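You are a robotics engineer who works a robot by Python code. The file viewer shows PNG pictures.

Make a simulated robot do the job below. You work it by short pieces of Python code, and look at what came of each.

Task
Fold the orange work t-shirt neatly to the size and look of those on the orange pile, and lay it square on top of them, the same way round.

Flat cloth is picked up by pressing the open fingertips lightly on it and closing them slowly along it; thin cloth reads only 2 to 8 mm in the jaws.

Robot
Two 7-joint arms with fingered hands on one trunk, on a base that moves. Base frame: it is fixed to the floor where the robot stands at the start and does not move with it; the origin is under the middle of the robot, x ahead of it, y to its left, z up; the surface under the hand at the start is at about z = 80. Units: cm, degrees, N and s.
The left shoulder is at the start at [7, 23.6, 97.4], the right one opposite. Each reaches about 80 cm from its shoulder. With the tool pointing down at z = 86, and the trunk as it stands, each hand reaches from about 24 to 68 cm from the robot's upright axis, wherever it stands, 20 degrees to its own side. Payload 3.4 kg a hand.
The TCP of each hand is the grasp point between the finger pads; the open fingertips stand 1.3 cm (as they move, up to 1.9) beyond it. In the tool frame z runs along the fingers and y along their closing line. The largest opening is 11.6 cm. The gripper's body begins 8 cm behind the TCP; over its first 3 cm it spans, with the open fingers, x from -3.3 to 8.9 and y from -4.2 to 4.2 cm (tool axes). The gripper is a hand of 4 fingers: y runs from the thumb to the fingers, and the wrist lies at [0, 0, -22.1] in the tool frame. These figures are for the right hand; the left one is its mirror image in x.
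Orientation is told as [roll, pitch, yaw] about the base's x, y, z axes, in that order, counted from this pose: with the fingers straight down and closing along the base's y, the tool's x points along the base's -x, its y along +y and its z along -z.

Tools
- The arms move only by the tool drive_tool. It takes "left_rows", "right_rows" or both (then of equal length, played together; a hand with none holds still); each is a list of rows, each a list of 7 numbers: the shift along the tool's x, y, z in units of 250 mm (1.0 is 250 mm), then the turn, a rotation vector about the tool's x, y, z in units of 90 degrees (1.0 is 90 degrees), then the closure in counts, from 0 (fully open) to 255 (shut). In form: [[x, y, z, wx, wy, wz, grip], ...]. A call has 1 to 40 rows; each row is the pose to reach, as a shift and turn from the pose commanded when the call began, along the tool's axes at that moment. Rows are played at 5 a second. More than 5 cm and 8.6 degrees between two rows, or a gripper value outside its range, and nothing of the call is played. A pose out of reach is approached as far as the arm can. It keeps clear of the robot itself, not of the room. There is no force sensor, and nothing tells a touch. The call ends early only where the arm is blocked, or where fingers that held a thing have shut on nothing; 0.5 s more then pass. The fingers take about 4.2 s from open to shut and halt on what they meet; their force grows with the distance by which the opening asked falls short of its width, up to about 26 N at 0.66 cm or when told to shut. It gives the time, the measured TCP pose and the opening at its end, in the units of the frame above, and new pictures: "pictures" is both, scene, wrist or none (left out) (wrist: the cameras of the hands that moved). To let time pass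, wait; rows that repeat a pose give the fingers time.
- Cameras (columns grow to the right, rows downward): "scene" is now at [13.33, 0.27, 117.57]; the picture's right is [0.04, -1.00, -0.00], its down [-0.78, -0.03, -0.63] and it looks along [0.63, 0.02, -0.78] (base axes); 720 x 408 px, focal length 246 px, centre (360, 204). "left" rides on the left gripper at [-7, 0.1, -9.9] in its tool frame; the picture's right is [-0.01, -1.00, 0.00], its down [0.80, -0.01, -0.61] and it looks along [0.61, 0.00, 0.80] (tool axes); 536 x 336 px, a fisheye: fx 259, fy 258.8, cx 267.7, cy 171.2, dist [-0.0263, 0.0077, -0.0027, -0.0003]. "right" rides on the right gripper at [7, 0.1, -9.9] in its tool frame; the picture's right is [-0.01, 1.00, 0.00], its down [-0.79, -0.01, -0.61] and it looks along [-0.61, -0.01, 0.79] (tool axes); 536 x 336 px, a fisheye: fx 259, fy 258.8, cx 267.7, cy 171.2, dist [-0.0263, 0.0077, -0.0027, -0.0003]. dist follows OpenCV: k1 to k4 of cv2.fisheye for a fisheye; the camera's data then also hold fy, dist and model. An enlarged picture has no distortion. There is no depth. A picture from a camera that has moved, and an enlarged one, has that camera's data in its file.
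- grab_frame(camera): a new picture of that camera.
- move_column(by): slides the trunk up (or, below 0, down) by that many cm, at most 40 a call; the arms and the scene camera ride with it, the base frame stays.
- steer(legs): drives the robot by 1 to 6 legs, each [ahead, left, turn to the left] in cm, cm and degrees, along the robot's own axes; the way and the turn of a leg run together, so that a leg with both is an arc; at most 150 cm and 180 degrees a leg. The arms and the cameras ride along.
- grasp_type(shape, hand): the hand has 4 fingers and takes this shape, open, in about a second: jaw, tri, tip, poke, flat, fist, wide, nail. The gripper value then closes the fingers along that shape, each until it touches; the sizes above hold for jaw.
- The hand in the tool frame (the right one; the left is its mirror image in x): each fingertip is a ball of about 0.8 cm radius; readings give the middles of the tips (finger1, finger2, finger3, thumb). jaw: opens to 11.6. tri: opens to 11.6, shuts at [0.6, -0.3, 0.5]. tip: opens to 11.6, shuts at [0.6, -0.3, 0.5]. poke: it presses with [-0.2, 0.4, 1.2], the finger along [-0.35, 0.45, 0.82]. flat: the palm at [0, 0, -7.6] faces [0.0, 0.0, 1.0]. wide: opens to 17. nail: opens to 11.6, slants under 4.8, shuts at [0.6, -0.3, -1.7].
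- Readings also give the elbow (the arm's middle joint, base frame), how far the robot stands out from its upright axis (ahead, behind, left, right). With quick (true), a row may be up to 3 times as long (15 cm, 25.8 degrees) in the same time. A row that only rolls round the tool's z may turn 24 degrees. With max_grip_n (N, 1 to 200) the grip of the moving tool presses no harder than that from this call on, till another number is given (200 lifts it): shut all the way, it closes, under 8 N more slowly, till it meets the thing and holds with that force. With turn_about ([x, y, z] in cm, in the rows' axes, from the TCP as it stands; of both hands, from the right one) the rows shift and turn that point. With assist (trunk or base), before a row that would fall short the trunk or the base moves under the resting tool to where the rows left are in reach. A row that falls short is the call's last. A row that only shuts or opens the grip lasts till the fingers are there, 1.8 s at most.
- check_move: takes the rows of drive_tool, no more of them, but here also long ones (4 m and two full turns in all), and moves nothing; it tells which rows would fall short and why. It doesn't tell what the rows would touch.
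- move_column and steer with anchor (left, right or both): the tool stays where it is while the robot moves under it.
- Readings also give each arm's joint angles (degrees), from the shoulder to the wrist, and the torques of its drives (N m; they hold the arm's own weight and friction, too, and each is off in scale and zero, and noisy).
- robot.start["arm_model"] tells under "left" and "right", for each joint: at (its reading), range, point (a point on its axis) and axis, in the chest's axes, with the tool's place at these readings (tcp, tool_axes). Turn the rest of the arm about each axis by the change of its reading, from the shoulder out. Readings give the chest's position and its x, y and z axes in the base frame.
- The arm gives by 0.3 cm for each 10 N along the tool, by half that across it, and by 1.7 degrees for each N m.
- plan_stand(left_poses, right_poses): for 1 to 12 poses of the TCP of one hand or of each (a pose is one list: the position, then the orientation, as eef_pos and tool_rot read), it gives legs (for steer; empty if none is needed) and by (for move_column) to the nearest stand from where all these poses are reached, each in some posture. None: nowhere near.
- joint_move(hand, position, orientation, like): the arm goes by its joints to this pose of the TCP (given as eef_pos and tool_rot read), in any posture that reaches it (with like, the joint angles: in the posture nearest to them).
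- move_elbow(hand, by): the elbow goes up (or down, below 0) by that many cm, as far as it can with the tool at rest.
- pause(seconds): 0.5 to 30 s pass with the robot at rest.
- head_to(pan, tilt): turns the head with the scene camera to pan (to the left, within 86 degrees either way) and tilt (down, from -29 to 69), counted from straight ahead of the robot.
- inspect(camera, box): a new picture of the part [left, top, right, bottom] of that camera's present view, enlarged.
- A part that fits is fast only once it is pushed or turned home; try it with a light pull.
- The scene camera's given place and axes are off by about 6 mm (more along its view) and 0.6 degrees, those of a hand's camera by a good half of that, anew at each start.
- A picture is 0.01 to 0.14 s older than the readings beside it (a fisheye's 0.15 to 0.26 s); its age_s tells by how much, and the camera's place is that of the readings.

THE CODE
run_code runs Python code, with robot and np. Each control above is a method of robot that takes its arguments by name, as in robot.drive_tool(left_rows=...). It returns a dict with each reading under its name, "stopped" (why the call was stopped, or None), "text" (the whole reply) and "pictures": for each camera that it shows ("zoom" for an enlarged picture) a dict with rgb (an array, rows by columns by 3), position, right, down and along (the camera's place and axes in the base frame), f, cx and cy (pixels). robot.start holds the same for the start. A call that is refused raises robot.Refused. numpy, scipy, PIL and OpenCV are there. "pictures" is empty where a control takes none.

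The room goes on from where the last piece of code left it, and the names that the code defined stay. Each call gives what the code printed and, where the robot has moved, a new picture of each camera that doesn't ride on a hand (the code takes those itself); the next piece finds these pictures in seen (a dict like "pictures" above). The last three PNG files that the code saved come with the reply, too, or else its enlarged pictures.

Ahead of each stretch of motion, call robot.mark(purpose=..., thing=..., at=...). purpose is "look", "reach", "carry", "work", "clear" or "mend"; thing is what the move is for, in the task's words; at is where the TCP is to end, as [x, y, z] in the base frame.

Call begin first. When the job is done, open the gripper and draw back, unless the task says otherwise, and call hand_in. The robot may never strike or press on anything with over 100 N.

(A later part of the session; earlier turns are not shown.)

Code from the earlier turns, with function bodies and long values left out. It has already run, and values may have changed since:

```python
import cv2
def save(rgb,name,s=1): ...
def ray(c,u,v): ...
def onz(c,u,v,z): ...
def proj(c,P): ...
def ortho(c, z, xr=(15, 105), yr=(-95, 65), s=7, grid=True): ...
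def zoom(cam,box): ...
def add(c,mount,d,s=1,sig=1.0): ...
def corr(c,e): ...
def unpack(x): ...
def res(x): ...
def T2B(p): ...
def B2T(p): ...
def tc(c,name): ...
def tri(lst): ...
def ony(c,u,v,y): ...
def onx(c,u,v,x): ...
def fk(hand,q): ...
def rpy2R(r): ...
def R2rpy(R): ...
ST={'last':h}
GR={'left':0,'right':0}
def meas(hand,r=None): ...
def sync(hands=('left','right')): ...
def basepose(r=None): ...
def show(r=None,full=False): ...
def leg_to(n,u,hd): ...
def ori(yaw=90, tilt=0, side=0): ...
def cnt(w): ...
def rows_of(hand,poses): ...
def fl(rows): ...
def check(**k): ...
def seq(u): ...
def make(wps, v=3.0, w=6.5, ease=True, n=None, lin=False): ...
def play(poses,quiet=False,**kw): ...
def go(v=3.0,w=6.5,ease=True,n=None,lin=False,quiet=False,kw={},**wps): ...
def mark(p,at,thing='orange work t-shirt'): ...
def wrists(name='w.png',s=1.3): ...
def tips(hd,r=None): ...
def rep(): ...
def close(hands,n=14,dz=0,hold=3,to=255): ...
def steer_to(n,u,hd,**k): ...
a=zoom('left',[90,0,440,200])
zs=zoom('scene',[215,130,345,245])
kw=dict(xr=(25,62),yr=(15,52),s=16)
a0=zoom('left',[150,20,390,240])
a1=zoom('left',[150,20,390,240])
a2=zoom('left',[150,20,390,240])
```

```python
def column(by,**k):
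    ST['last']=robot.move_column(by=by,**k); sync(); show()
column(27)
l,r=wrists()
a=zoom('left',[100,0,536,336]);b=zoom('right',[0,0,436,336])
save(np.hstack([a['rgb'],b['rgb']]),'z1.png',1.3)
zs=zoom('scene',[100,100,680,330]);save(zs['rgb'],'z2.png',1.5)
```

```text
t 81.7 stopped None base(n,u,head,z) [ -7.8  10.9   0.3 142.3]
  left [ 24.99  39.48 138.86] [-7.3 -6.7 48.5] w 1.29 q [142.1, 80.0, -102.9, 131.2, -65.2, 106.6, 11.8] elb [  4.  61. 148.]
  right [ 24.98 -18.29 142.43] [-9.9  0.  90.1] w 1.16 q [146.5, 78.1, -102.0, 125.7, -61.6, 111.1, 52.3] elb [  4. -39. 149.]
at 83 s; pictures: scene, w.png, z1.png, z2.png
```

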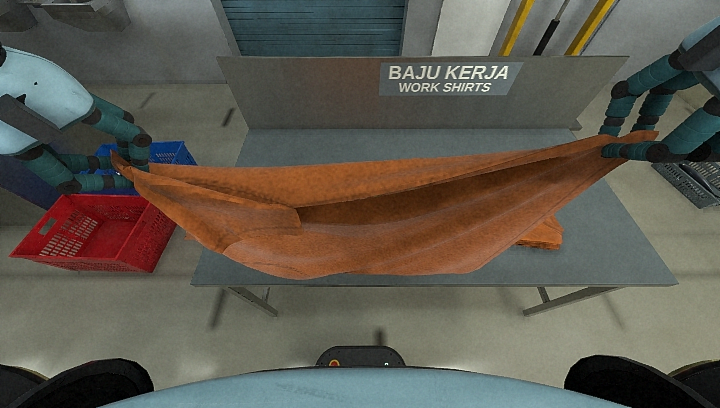

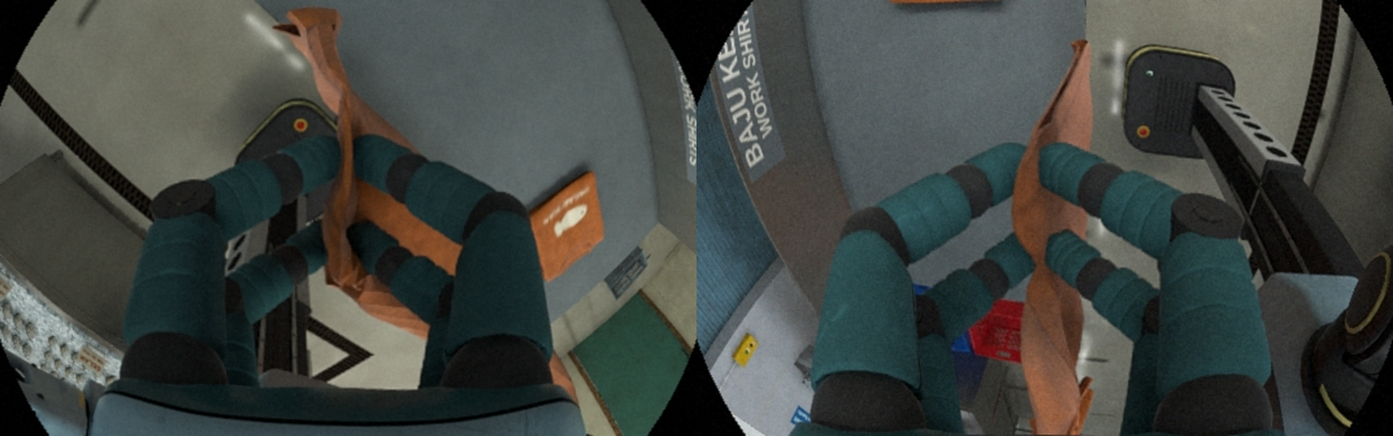

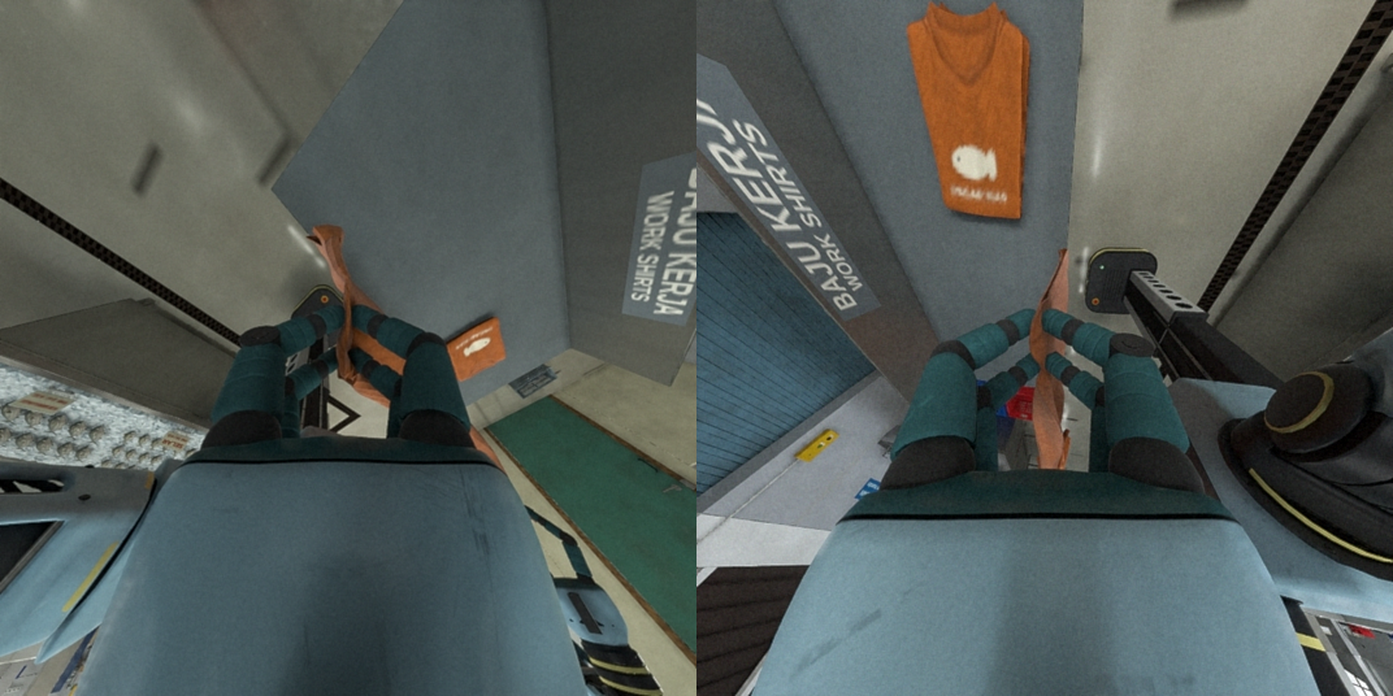

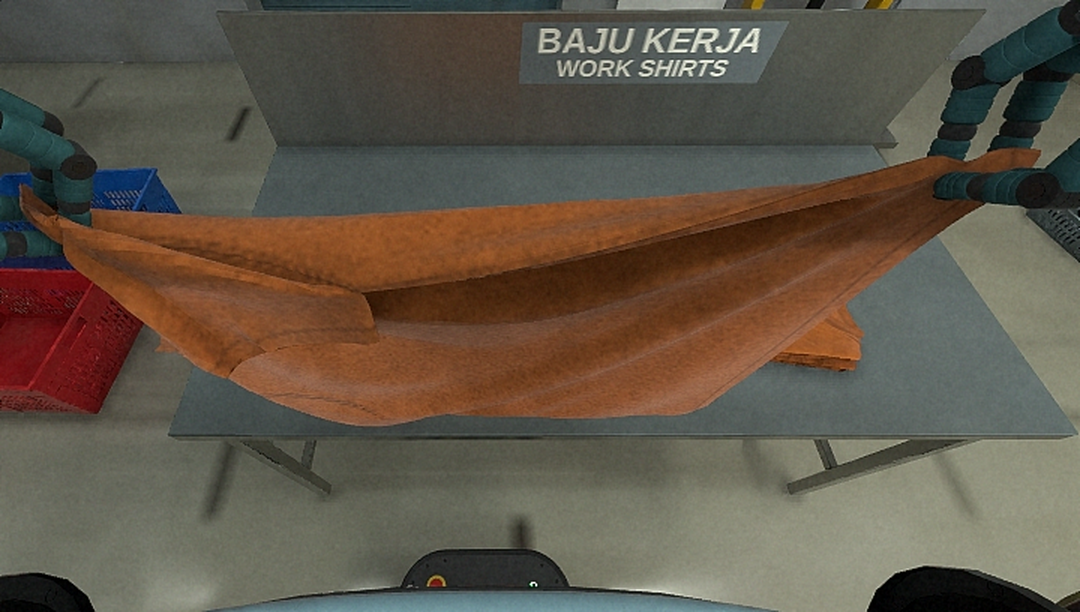

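```python
def vortho(c,n,ur=(-30,55),zr=(70,150),s=9):
    zs_=zr[1]-np.arange(int((zr[1]-zr[0])*s))/s; us=ur[1]-np.arange(int((ur[1]-ur[0])*s))/s
    Z,U=np.meshgrid(zs_,us,indexing='ij')
    u,v=proj(c,np.stack([np.full_like(Z,n),U,Z],-1))
    im=cv2.remap(np.ascontiguousarray(c['rgb']).astype(np.uint8),u.astype(np.float32),v.astype(np.float32),cv2.INTER_CUBIC)
    for z in range(zr[0],zr[1]+1,10):
        r=int((zr[1]-z)*s);cv2.line(im,(0,r),(im.shape[1],r),(200,200,200),1);cv2.putText(im,str(z),(2,r-2),0,0.4,(255,255,0),1)
    for y in range(ur[0],ur[1]+1,10):
        r=int((ur[1]-y)*s);cv2.line(im,(r,0),(r,im.shape[0]),(200,200,200),1);cv2.putText(im,str(y),(r+2,12),0,0.4,(255,255,0),1)
    return im
save(vortho(tc(zs,'scene'),25),'o1.png')
a=zoom('left',[190,0,310,110]);b=zoom('right',[230,15,350,130])
save(np.hstack([a['rgb'],b['rgb']]),'z1.png',1.3)
```

```text
at 83 s; pictures: o1.png, z1.png
```

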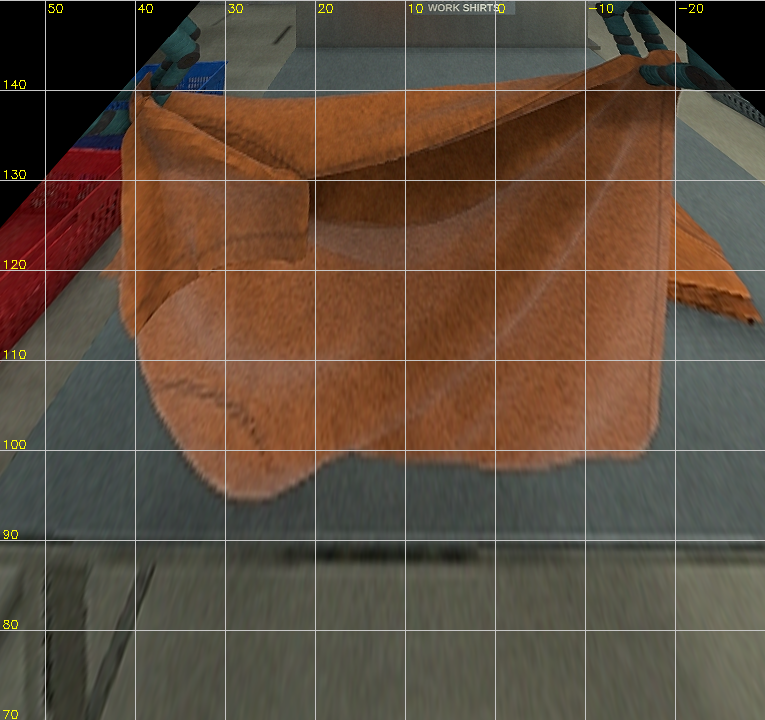

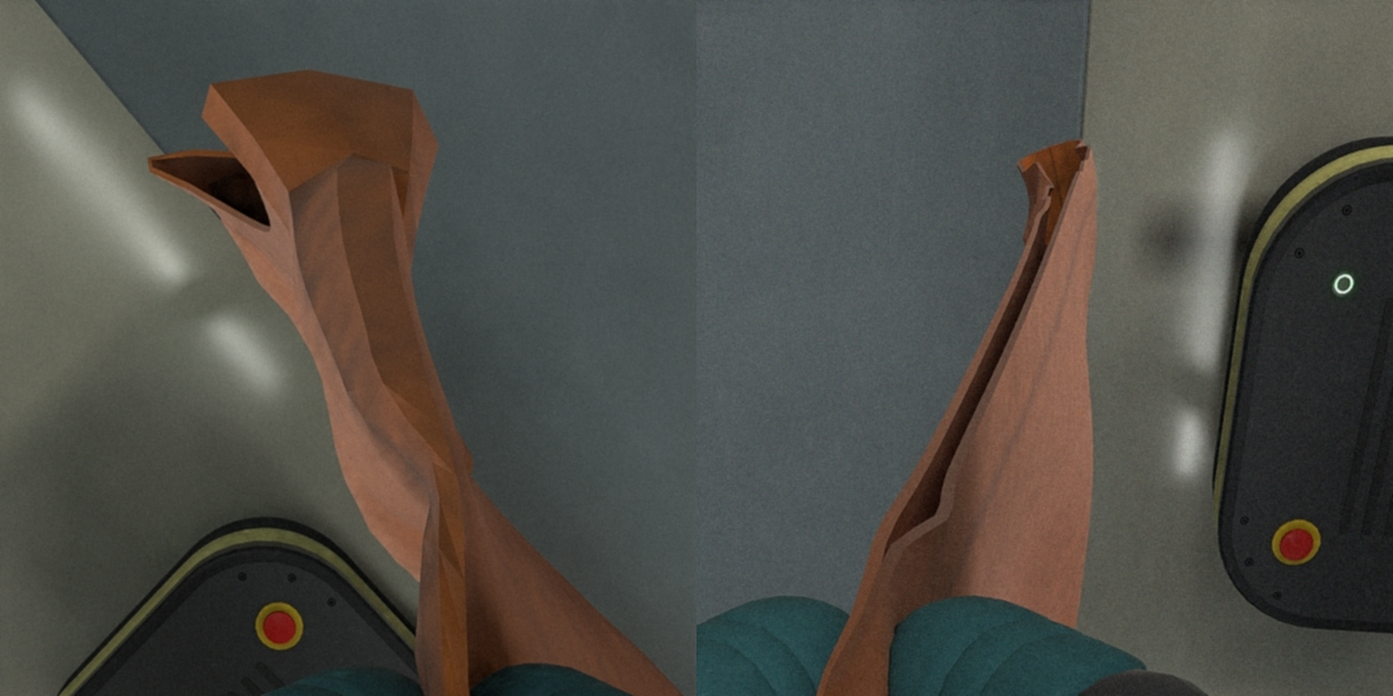

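```python
mark('work',[50,39.5,106])
wl=[([21.5,39.5,138.5],ori(48,8),255),([21,39.5,129],ori(46,0),255)];wr=[([21.5,-18.3,142],ori(90,8),255),([21,-18.3,132.5],ori(90,0),255)]
c=check(left=wl,right=wr)
if c['text'].startswith('every'):
    go(left=wl,right=wr,v=1.8)
    l,r=wrists()
    zs=zoom('scene',[100,100,680,380]);save(zs['rgb'],'z2.png',1.5)
```

```text
every row is in reach
left fingertips at the last pose, as now bent (base frame): [[31.4, 34.6, 129.0], [28.1, 32.7, 128.9], [28.9, 31.4, 128.9], [32.2, 33.2, 128.9]]
right fingertips at the last pose, as now bent (base frame): [[14.9, -24.7, 132.4], [15.6, -20.9, 132.3], [17.0, -21.3, 132.3], [16.3, -24.9, 132.3]]
t 85.2 stopped None base(n,u,head,z) [ -7.8  11.    0.3 142.3]
  left [ 21.04  39.48 129.16] [-0.4  0.  45.9] w 1.29 q [130.2, 89.5, -107.7, 142.4, -71.8, 102.8, 10.5] elb [  2.  62. 144.]
  right [ 21.1  -18.31 132.53] [-0.2  0.  90.1] w 1.16 q [135.7, 88.8, -105.9, 139.1, -66.3, 108.1, 54.3] elb [  2. -40. 144.]
at 86 s; pictures: scene, w.png, z2.png
```

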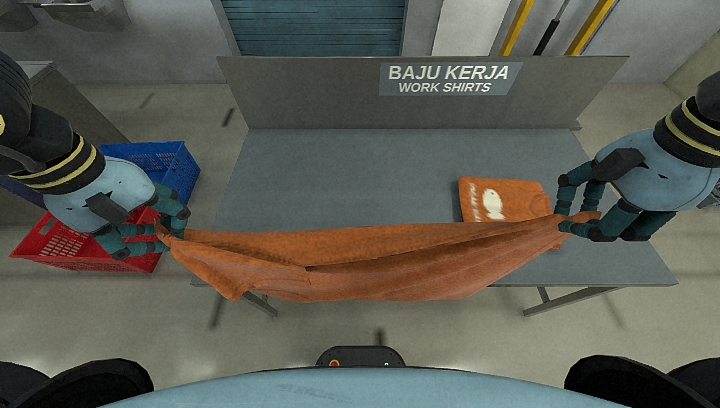

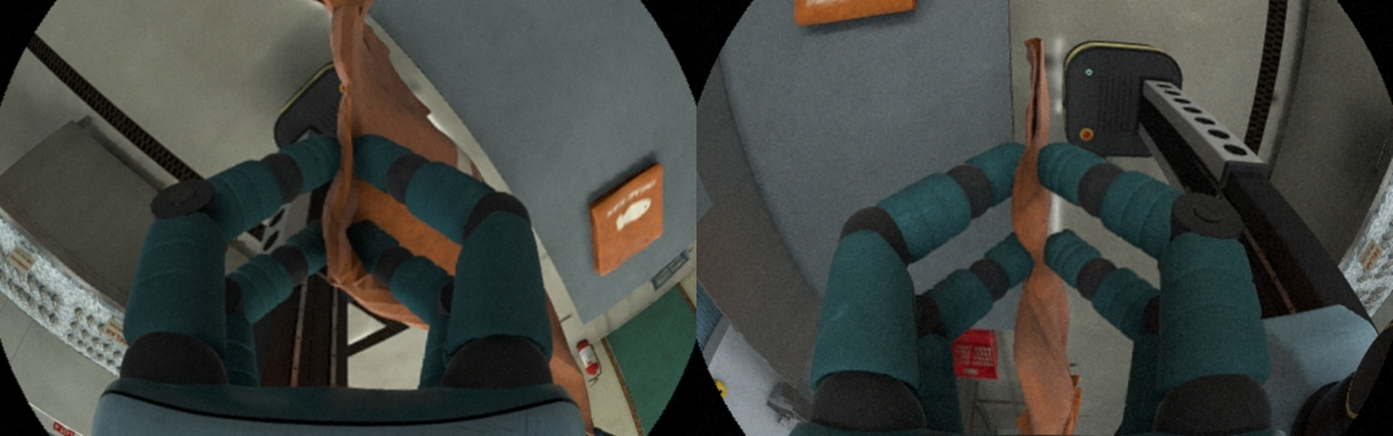

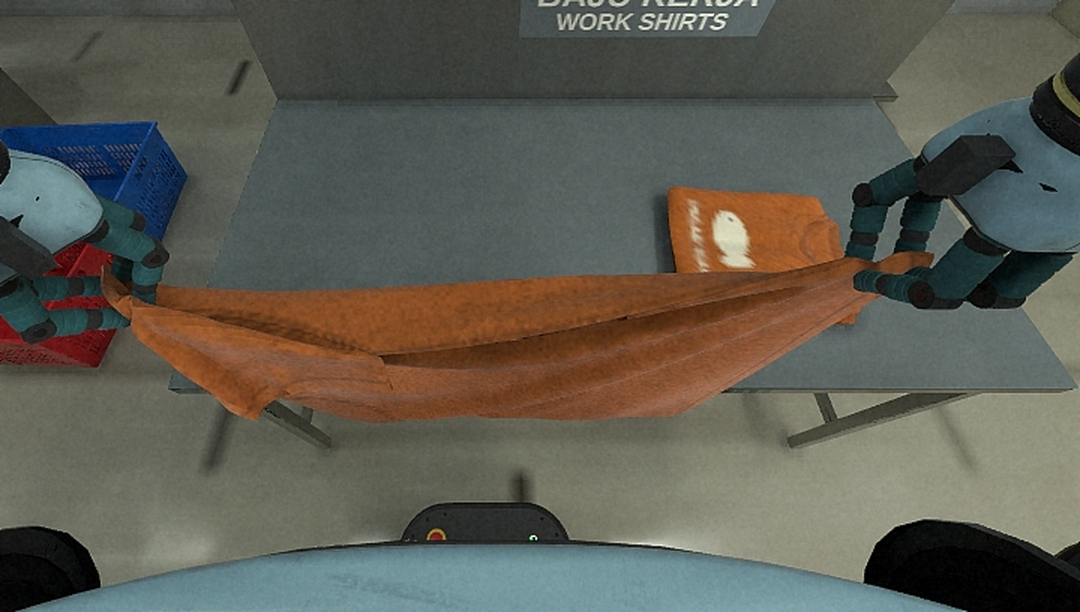

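```python
column(-23)
a=zoom('left',[170,0,400,150]);b=zoom('right',[170,0,400,150])
save(np.hstack([a['rgb'],b['rgb']]),'z1.png',1.2)
S5=steer_to(20.8,11,0)
l,r=wrists()
```

```text
t 89.6 stopped None base(n,u,head,z) [ -7.8  11.    0.3 119.4]
  left [ 21.04  39.49 106.24] [-0.4  0.  45.9] w 1.29 q [129.1, 89.6, -106.8, 142.4, -72.0, 102.8, 10.4] elb [  2.  62. 121.]
  right [ 21.08 -18.27 109.6 ] [-0.2  0.  90. ] w 1.16 q [133.3, 88.9, -103.6, 139.2, -66.4, 108.1, 54.3] elb [  2. -40. 121.]
t 92.3 stopped None base(n,u,head,z) [ 20.6  11.    0.  119.4]
  left [ 49.56  39.44 106.19] [-0.5 -0.1 45.6] w 1.29 q [129.0, 89.8, -106.8, 142.7, -72.1, 102.7, 10.5] elb [ 30.  62. 121.]
  right [ 49.32 -18.4  109.64] [-0.3  0.  89.8] w 1.16 q [133.2, 89.3, -103.5, 139.5, -66.5, 108.2, 54.2] elb [ 31. -40. 121.]
at 92 s; pictures: scene, z1.png, w.png
```

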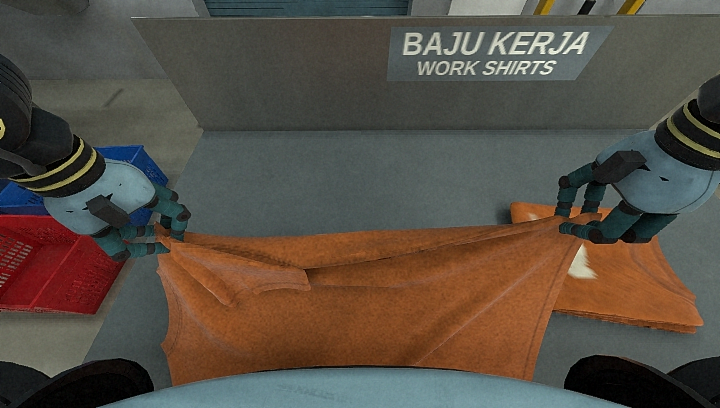

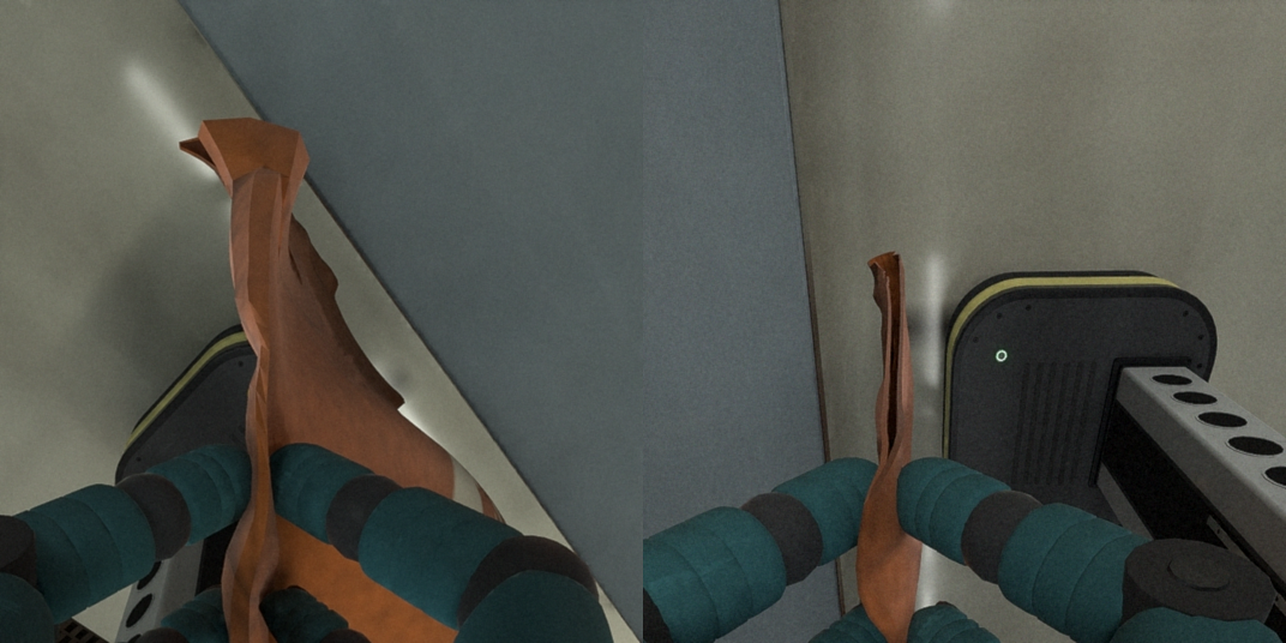

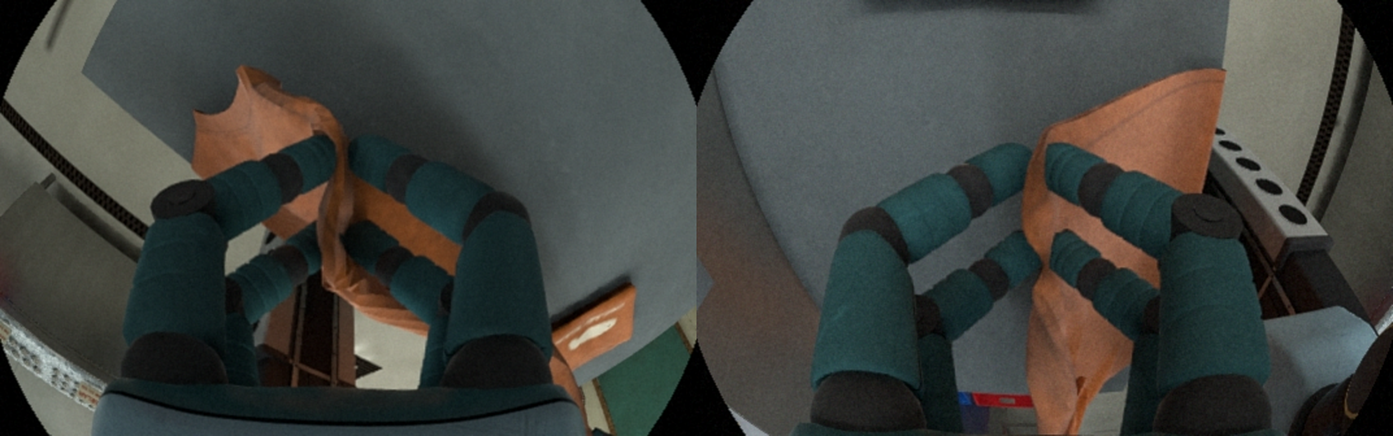

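```python
mark('work',[82.3,39.5,82])
go(left=[([64,39.5,92.5],ori(46),255),([78.5,39.5,84.5],ori(45),255)],right=[([63.5,-18.4,93.5],ori(88),255),([77.3,-18.5,84.5],ori(84),255)],v=2.2)
l,r=wrists()
zs=zoom('scene',[130,110,600,390]);save(zs['rgb'],'z2.png',1.5)
def plan(cs,z=80.6,xr=(20,100),yr=(-70,62),s=8,name='o1.png'):
    ims=[ortho(c,z,xr=xr,yr=yr,s=s) for c in cs]; save(np.vstack(ims),name); return ims
_=plan([tc(zs,'scene')])
```

```text
t 96.9 stopped None base(n,u,head,z) [ 21.1  11.    0.  119.4]
  left [78.73 39.47 84.36] [ 0.2  0.1 45.1] w 1.29 q [89.4, 35.1, -115.7, 61.5, -77.5, 67.1, -21.0] elb [ 52.  48. 118.]
  right [ 77.55 -18.44  84.35] [ 0.3 -0.1 84. ] w 1.16 q [90.7, 38.6, -117.1, 66.0, -77.8, 66.2, 30.6] elb [ 51. -28. 118.]
at 97 s; pictures: scene, w.png, z2.png, o1.png
```

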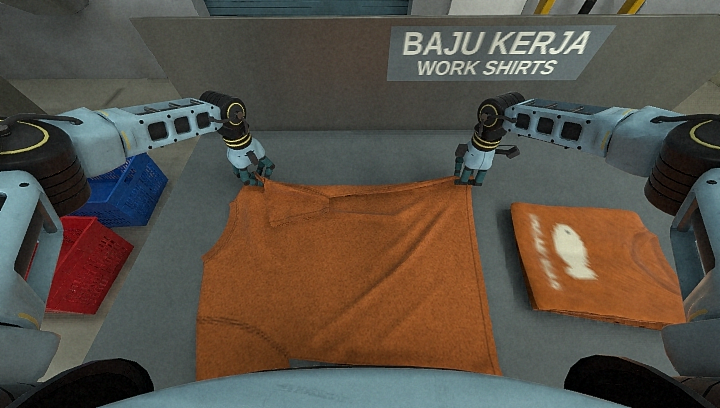

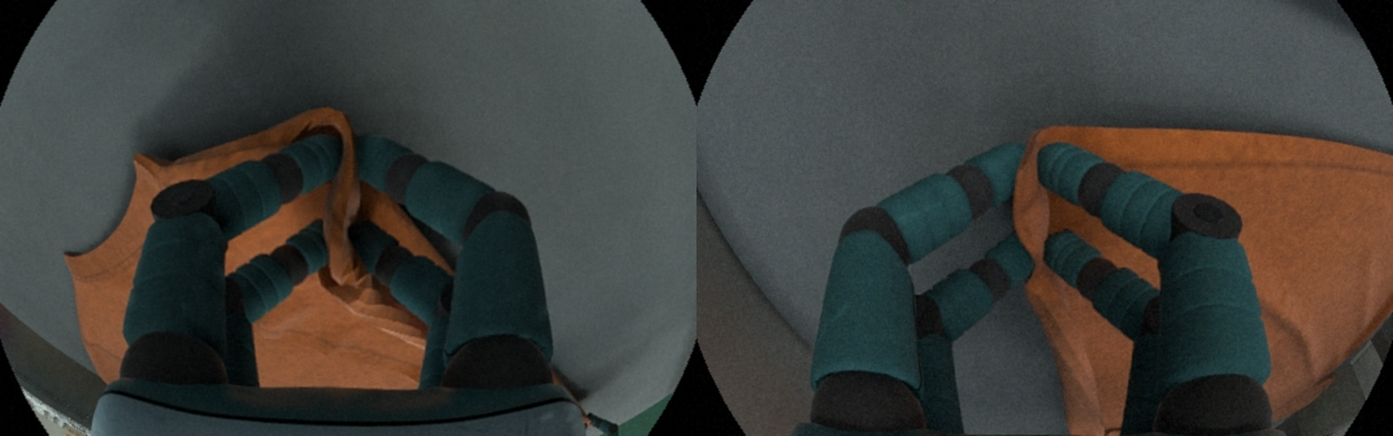

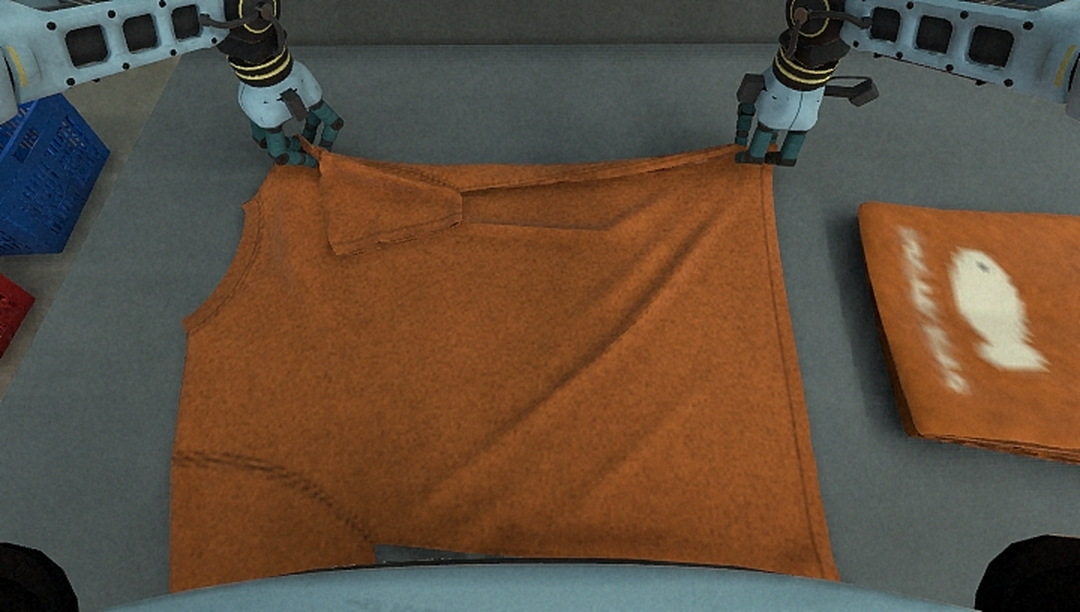

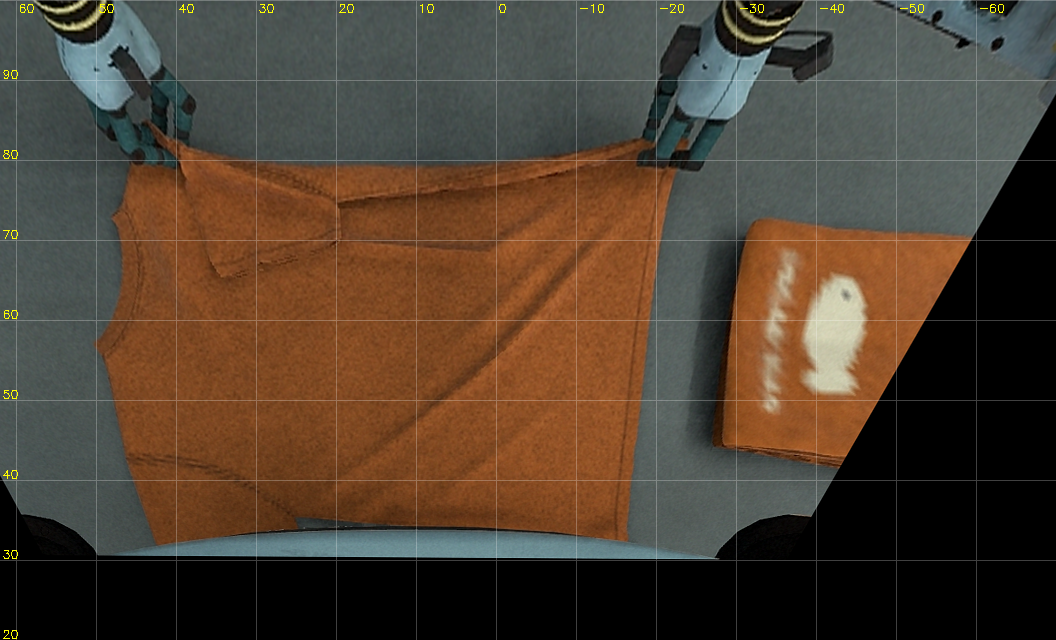

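```python
go(left=[([81.5,39.6,81.9],ori(45),255)],right=[([80.6,-18.6,82.6],ori(84),255)],v=1.2,quiet=True)
mark('reach',[68,33,82])
go(left=[([81.5,39.6,82.1],ori(45),cnt(2.6)),([81,39.6,85.5],ori(45),cnt(3.8)),([74,37,89],ori(45),cnt(4.2))],v=1.6)
zs=zoom('scene',[130,110,600,390]);save(zs['rgb'],'z2.png',1.5)
a=zoom('left',[60,0,470,300]);save(a['rgb'],'z1.png',1.5)
_=plan([tc(zs,'scene')])
```

```text
t 103.5 stopped None base(n,u,head,z) [ 21.1  11.1   0.  119.4]
  left [74.27 37.   88.85] [ 0.2 -0.1 45.1] w 4.01 q [97.5, 43.8, -115.9, 83.2, -82.0, 70.3, -8.2] elb [ 49.  52. 121.]
  right [ 80.94 -18.58  82.44] [ 0.   0.3 84. ] w 1.16 q [84.6, 29.2, -114.6, 47.3, -74.7, 67.0, 22.1] elb [ 53. -24. 116.]
at 103 s; pictures: scene, z2.png, z1.png, o1.png
```

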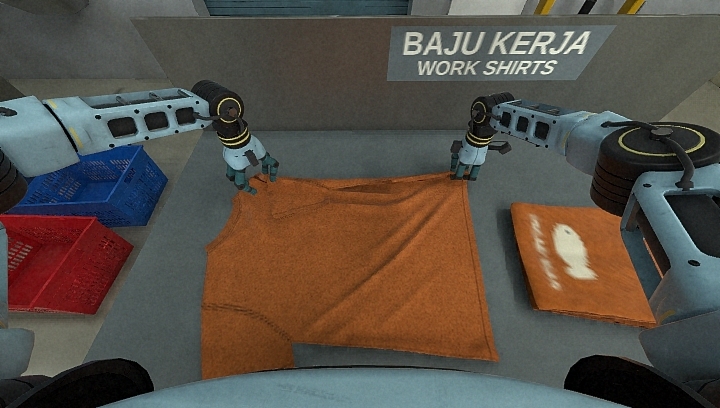

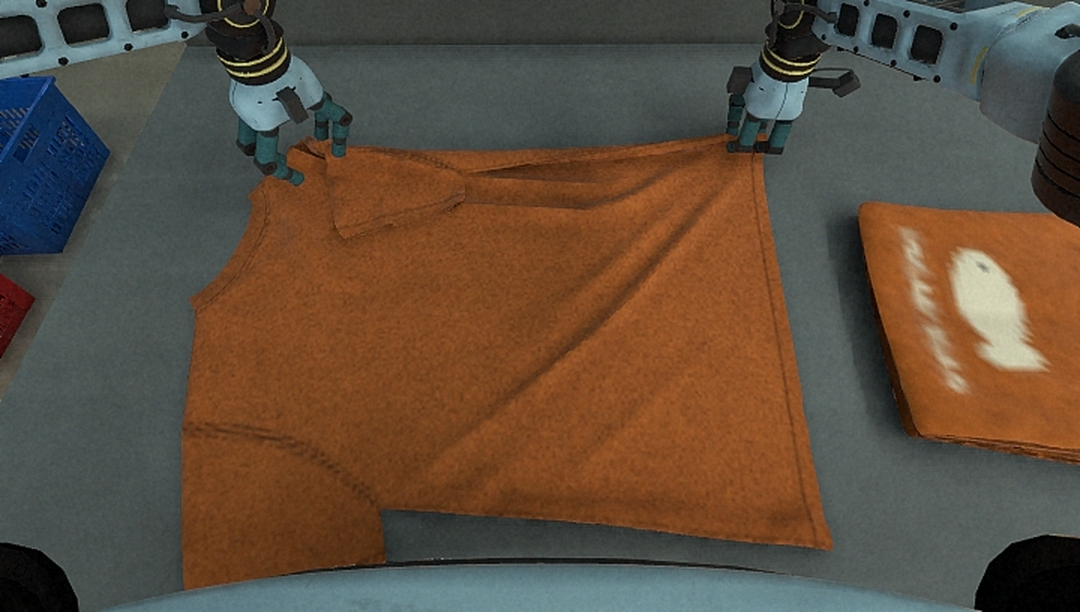

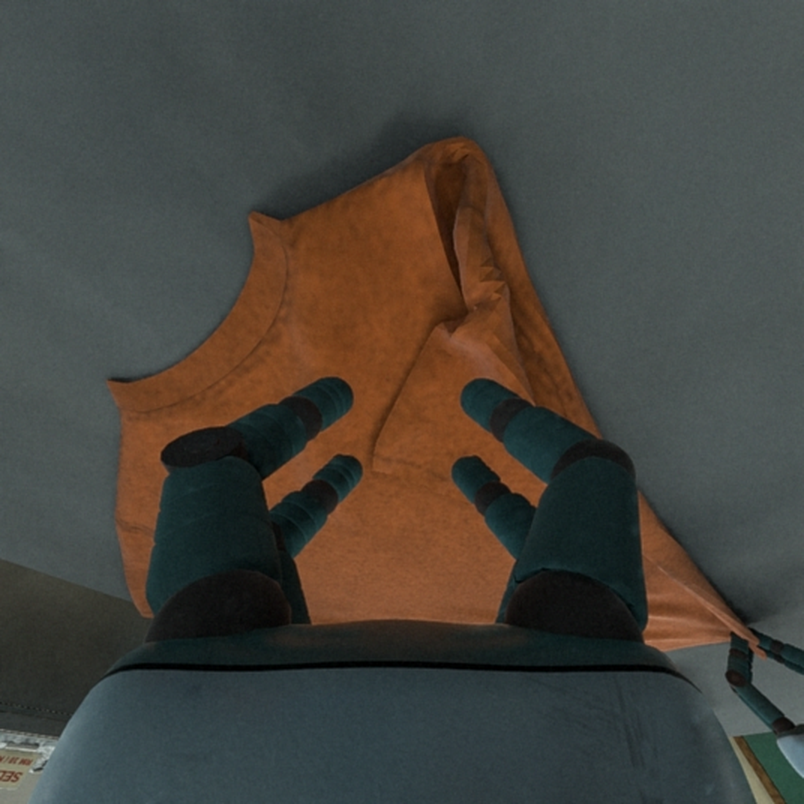

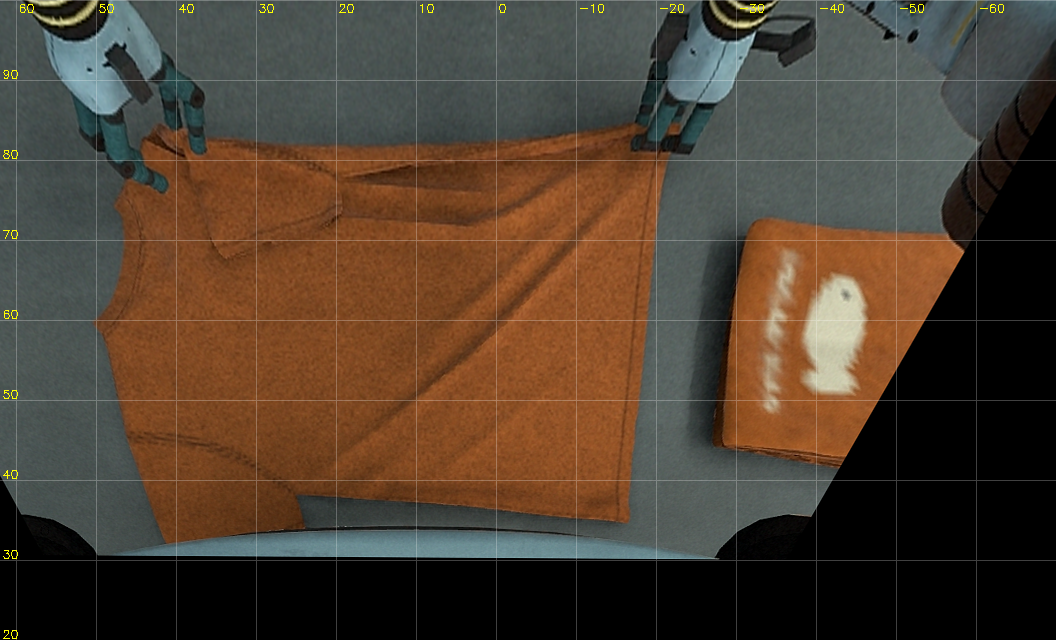

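```python
H0=np.array([59.2,-18.9,0]);AV=np.array([0.108,0.9942,0]);BV=np.array([0.9942,-0.108,0])
def ST2(s,t,z): return H0+s*AV+t*BV+np.array([0,0,z])
def toST(p): d=np.array([p[0],p[1],0])-H0; return np.array([d@AV,d@BV]).round(1)
go(left=[([71.4,33.9,84.5],ori(18),cnt(4.2))],v=1.6)
a=zoom('left',[130,0,410,260]);
zs=zoom('scene',[230,160,350,240])
save(np.hstack([a['rgb'],cv2.resize(ortho(tc(a,'left'),81,xr=(62,86),yr=(22,46),s=22),(536,536))]),'z1.png',1.3);save(zs['rgb'],'z2.png',1.3)
```

```text
t 105.3 stopped None base(n,u,head,z) [ 21.1  11.1   0.  119.3]
  left [71.68 33.93 84.35] [ 0.3  0.3 18. ] w 4.01 q [94.3, 41.7, -118.7, 88.0, -85.5, 64.6, -27.6] elb [ 50.  51. 120.]
  right [ 80.93 -18.6   82.45] [ 0.   0.3 84. ] w 1.16 q [84.8, 29.3, -114.6, 47.5, -74.7, 67.1, 22.2] elb [ 53. -24. 116.]
at 105 s; pictures: scene, z1.png, z2.png
```

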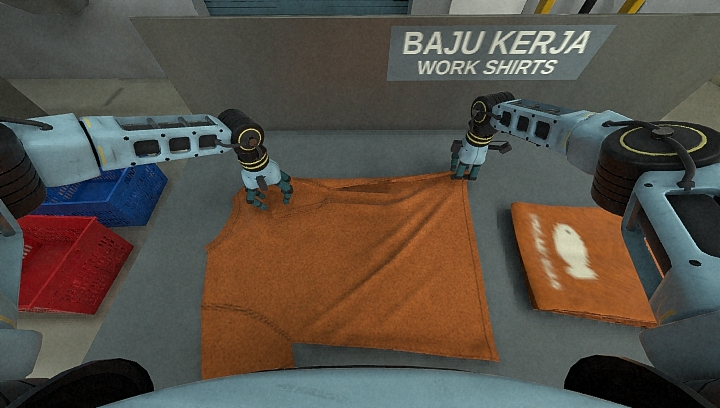

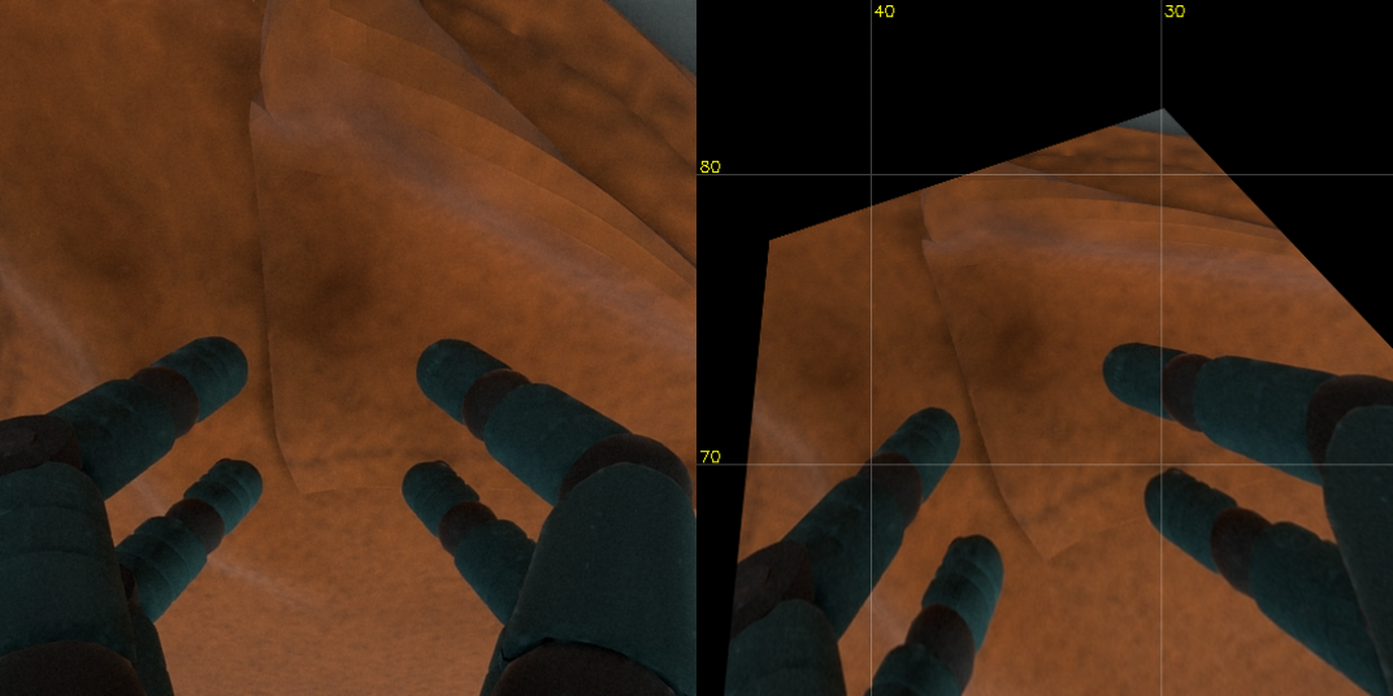

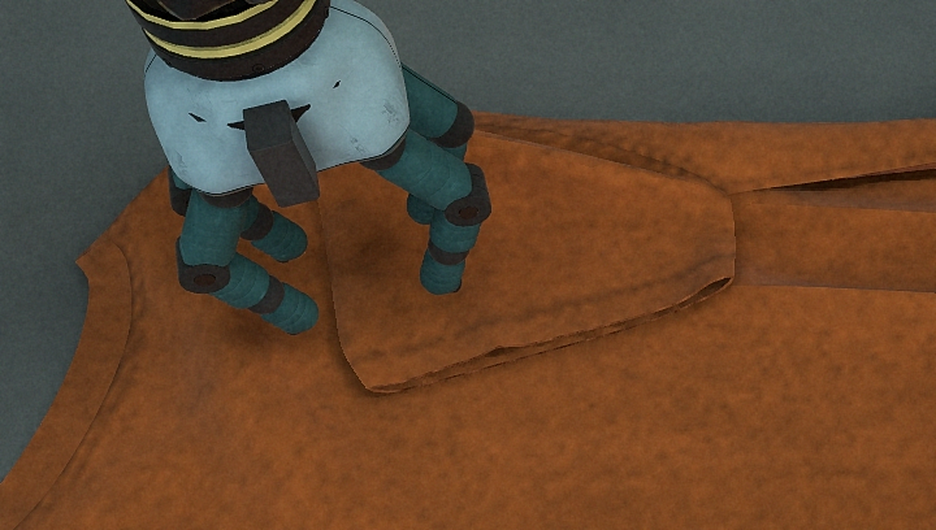

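```python
sync()
go(left=[([70.7,34.7,81.85],ori(18),cnt(4.2))],v=1.0,quiet=True);rep()
a1=zoom('left',[150,20,390,240])
mark('work',[70.7,34.7,81.8])
close(['left'],n=11,dz=-0.1,hold=2);rep()
a2=zoom('left',[150,20,390,240])
go(left=[([69,34.8,85.5],ori(18),255)],v=1.2,quiet=True);rep()
a3=zoom('left',[150,20,390,240])
save(np.hstack([a1['rgb'],a2['rgb'],a3['rgb']]),'z1.png',1.0)
zs=zoom('scene',[210,150,370,260]);save(zs['rgb'],'z2.png',1.3)
```

```text
left cmd z 81.85 z 81.87 tipbottom [80.54 80.56 80.55 80.6 ] w 4.05 tq [12.49, 0.58, 4.16, -0.54]
right cmd z 82.45 z 82.45 tipbottom [81.53 81.39 81.36 81.45] w 1.16 tq [15.19, 0.96, 3.81, -2.06]
left cmd z 81.75 z 81.79 tipbottom [80.91 80.78 80.83 80.83] w 1.12 tq [13.05, 0.13, 4.09, -0.33]
right cmd z 82.45 z 82.45 tipbottom [81.53 81.39 81.36 81.45] w 1.16 tq [15.25, 1.05, 3.84, -2.3]
left cmd z 85.5 z 85.49 tipbottom [84.47 84.48 84.53 84.41] w 1.05 tq [12.29, -0.48, 4.62, -0.55]
right cmd z 82.45 z 82.45 tipbottom [81.53 81.39 81.36 81.45] w 1.16 tq [15.44, 1.57, 3.68, -2.4]
at 112 s; pictures: scene, z1.png, z2.png
```

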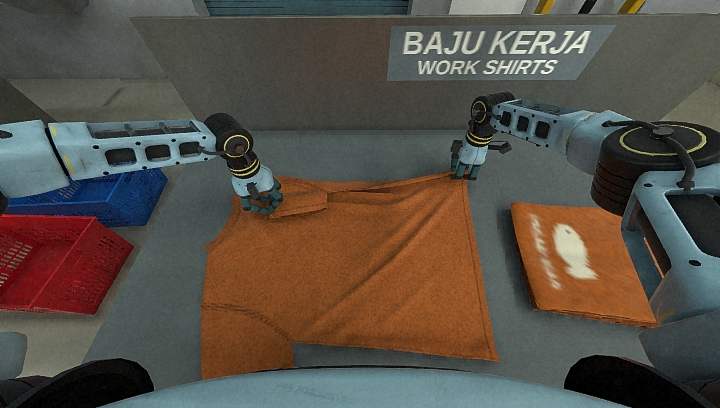

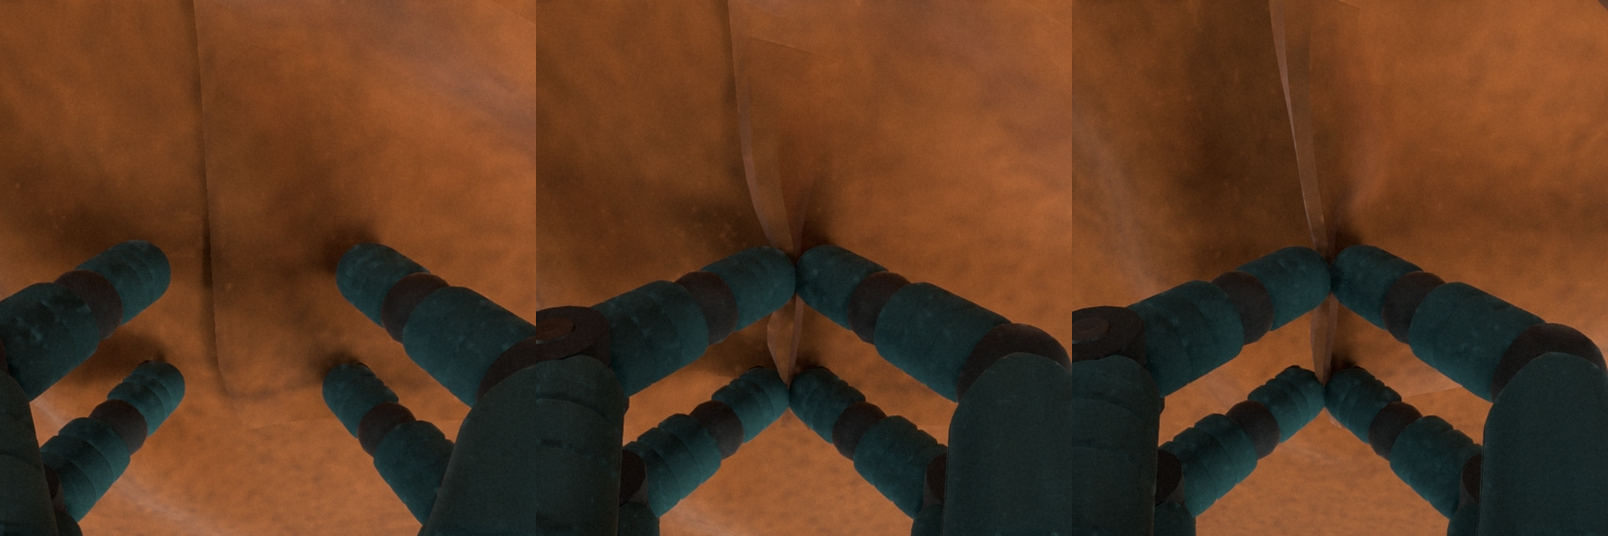

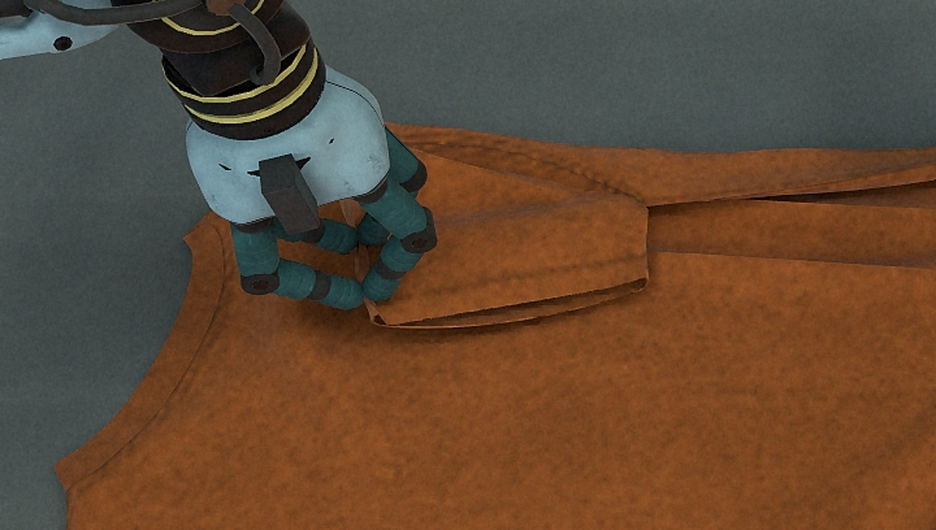

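```python
mark('work',[57.9,36.1,82.4])
go(left=[([66.5,35.2,87.5],ori(20),255),([62.5,35.7,86.5],ori(24),255),([59.3,36.0,83.8],ori(27),255)],
   right=[(ST2(2.5,18,86.5),ori(84),255),(ST2(2.5,12,87.3),ori(84),255),(ST2(2.5,6.6,83.6),ori(84),255)],v=1.5)
def shirtview(box=[130,110,600,390],z=80.8,name='o1.png',lines=(13.5,-13.5,0),xr=(25,90),yr=(-66,58),s=9):
    zs=zoom('scene',box);save(zs['rgb'],'z2.png',1.5)
    im=ortho(tc(zs,'scene'),z,xr=xr,yr=yr,s=s)
    f=lambda p:(int((yr[1]-p[1])*s),int((xr[1]-p[0])*s))
    for t in lines:
        for s0 in range(-45,72,4): cv2.line(im,f(ST2(s0,t,0)),f(ST2(s0+1.5,t,0)),(0,255,255),1)
    save(im,name);return zs
zs=shirtview()
l,r=wrists()
```

```text
t 115.7 stopped None base(n,u,head,z) [ 21.   11.    0.  119.5]
  left [59.28 35.97 83.79] [-0.3 -0.1 26.8] w 1.05 q [97.0, 62.5, -124.0, 119.8, -101.9, 64.0, -4.2] elb [ 43.  58. 120.]
  right [ 65.97 -17.1   83.62] [ 0.1 -0.1 84.1] w 1.16 q [97.6, 56.8, -123.9, 102.7, -92.0, 62.0, 51.1] elb [ 45. -34. 120.]
at 116 s; pictures: scene, z2.png, o1.png, w.png
```

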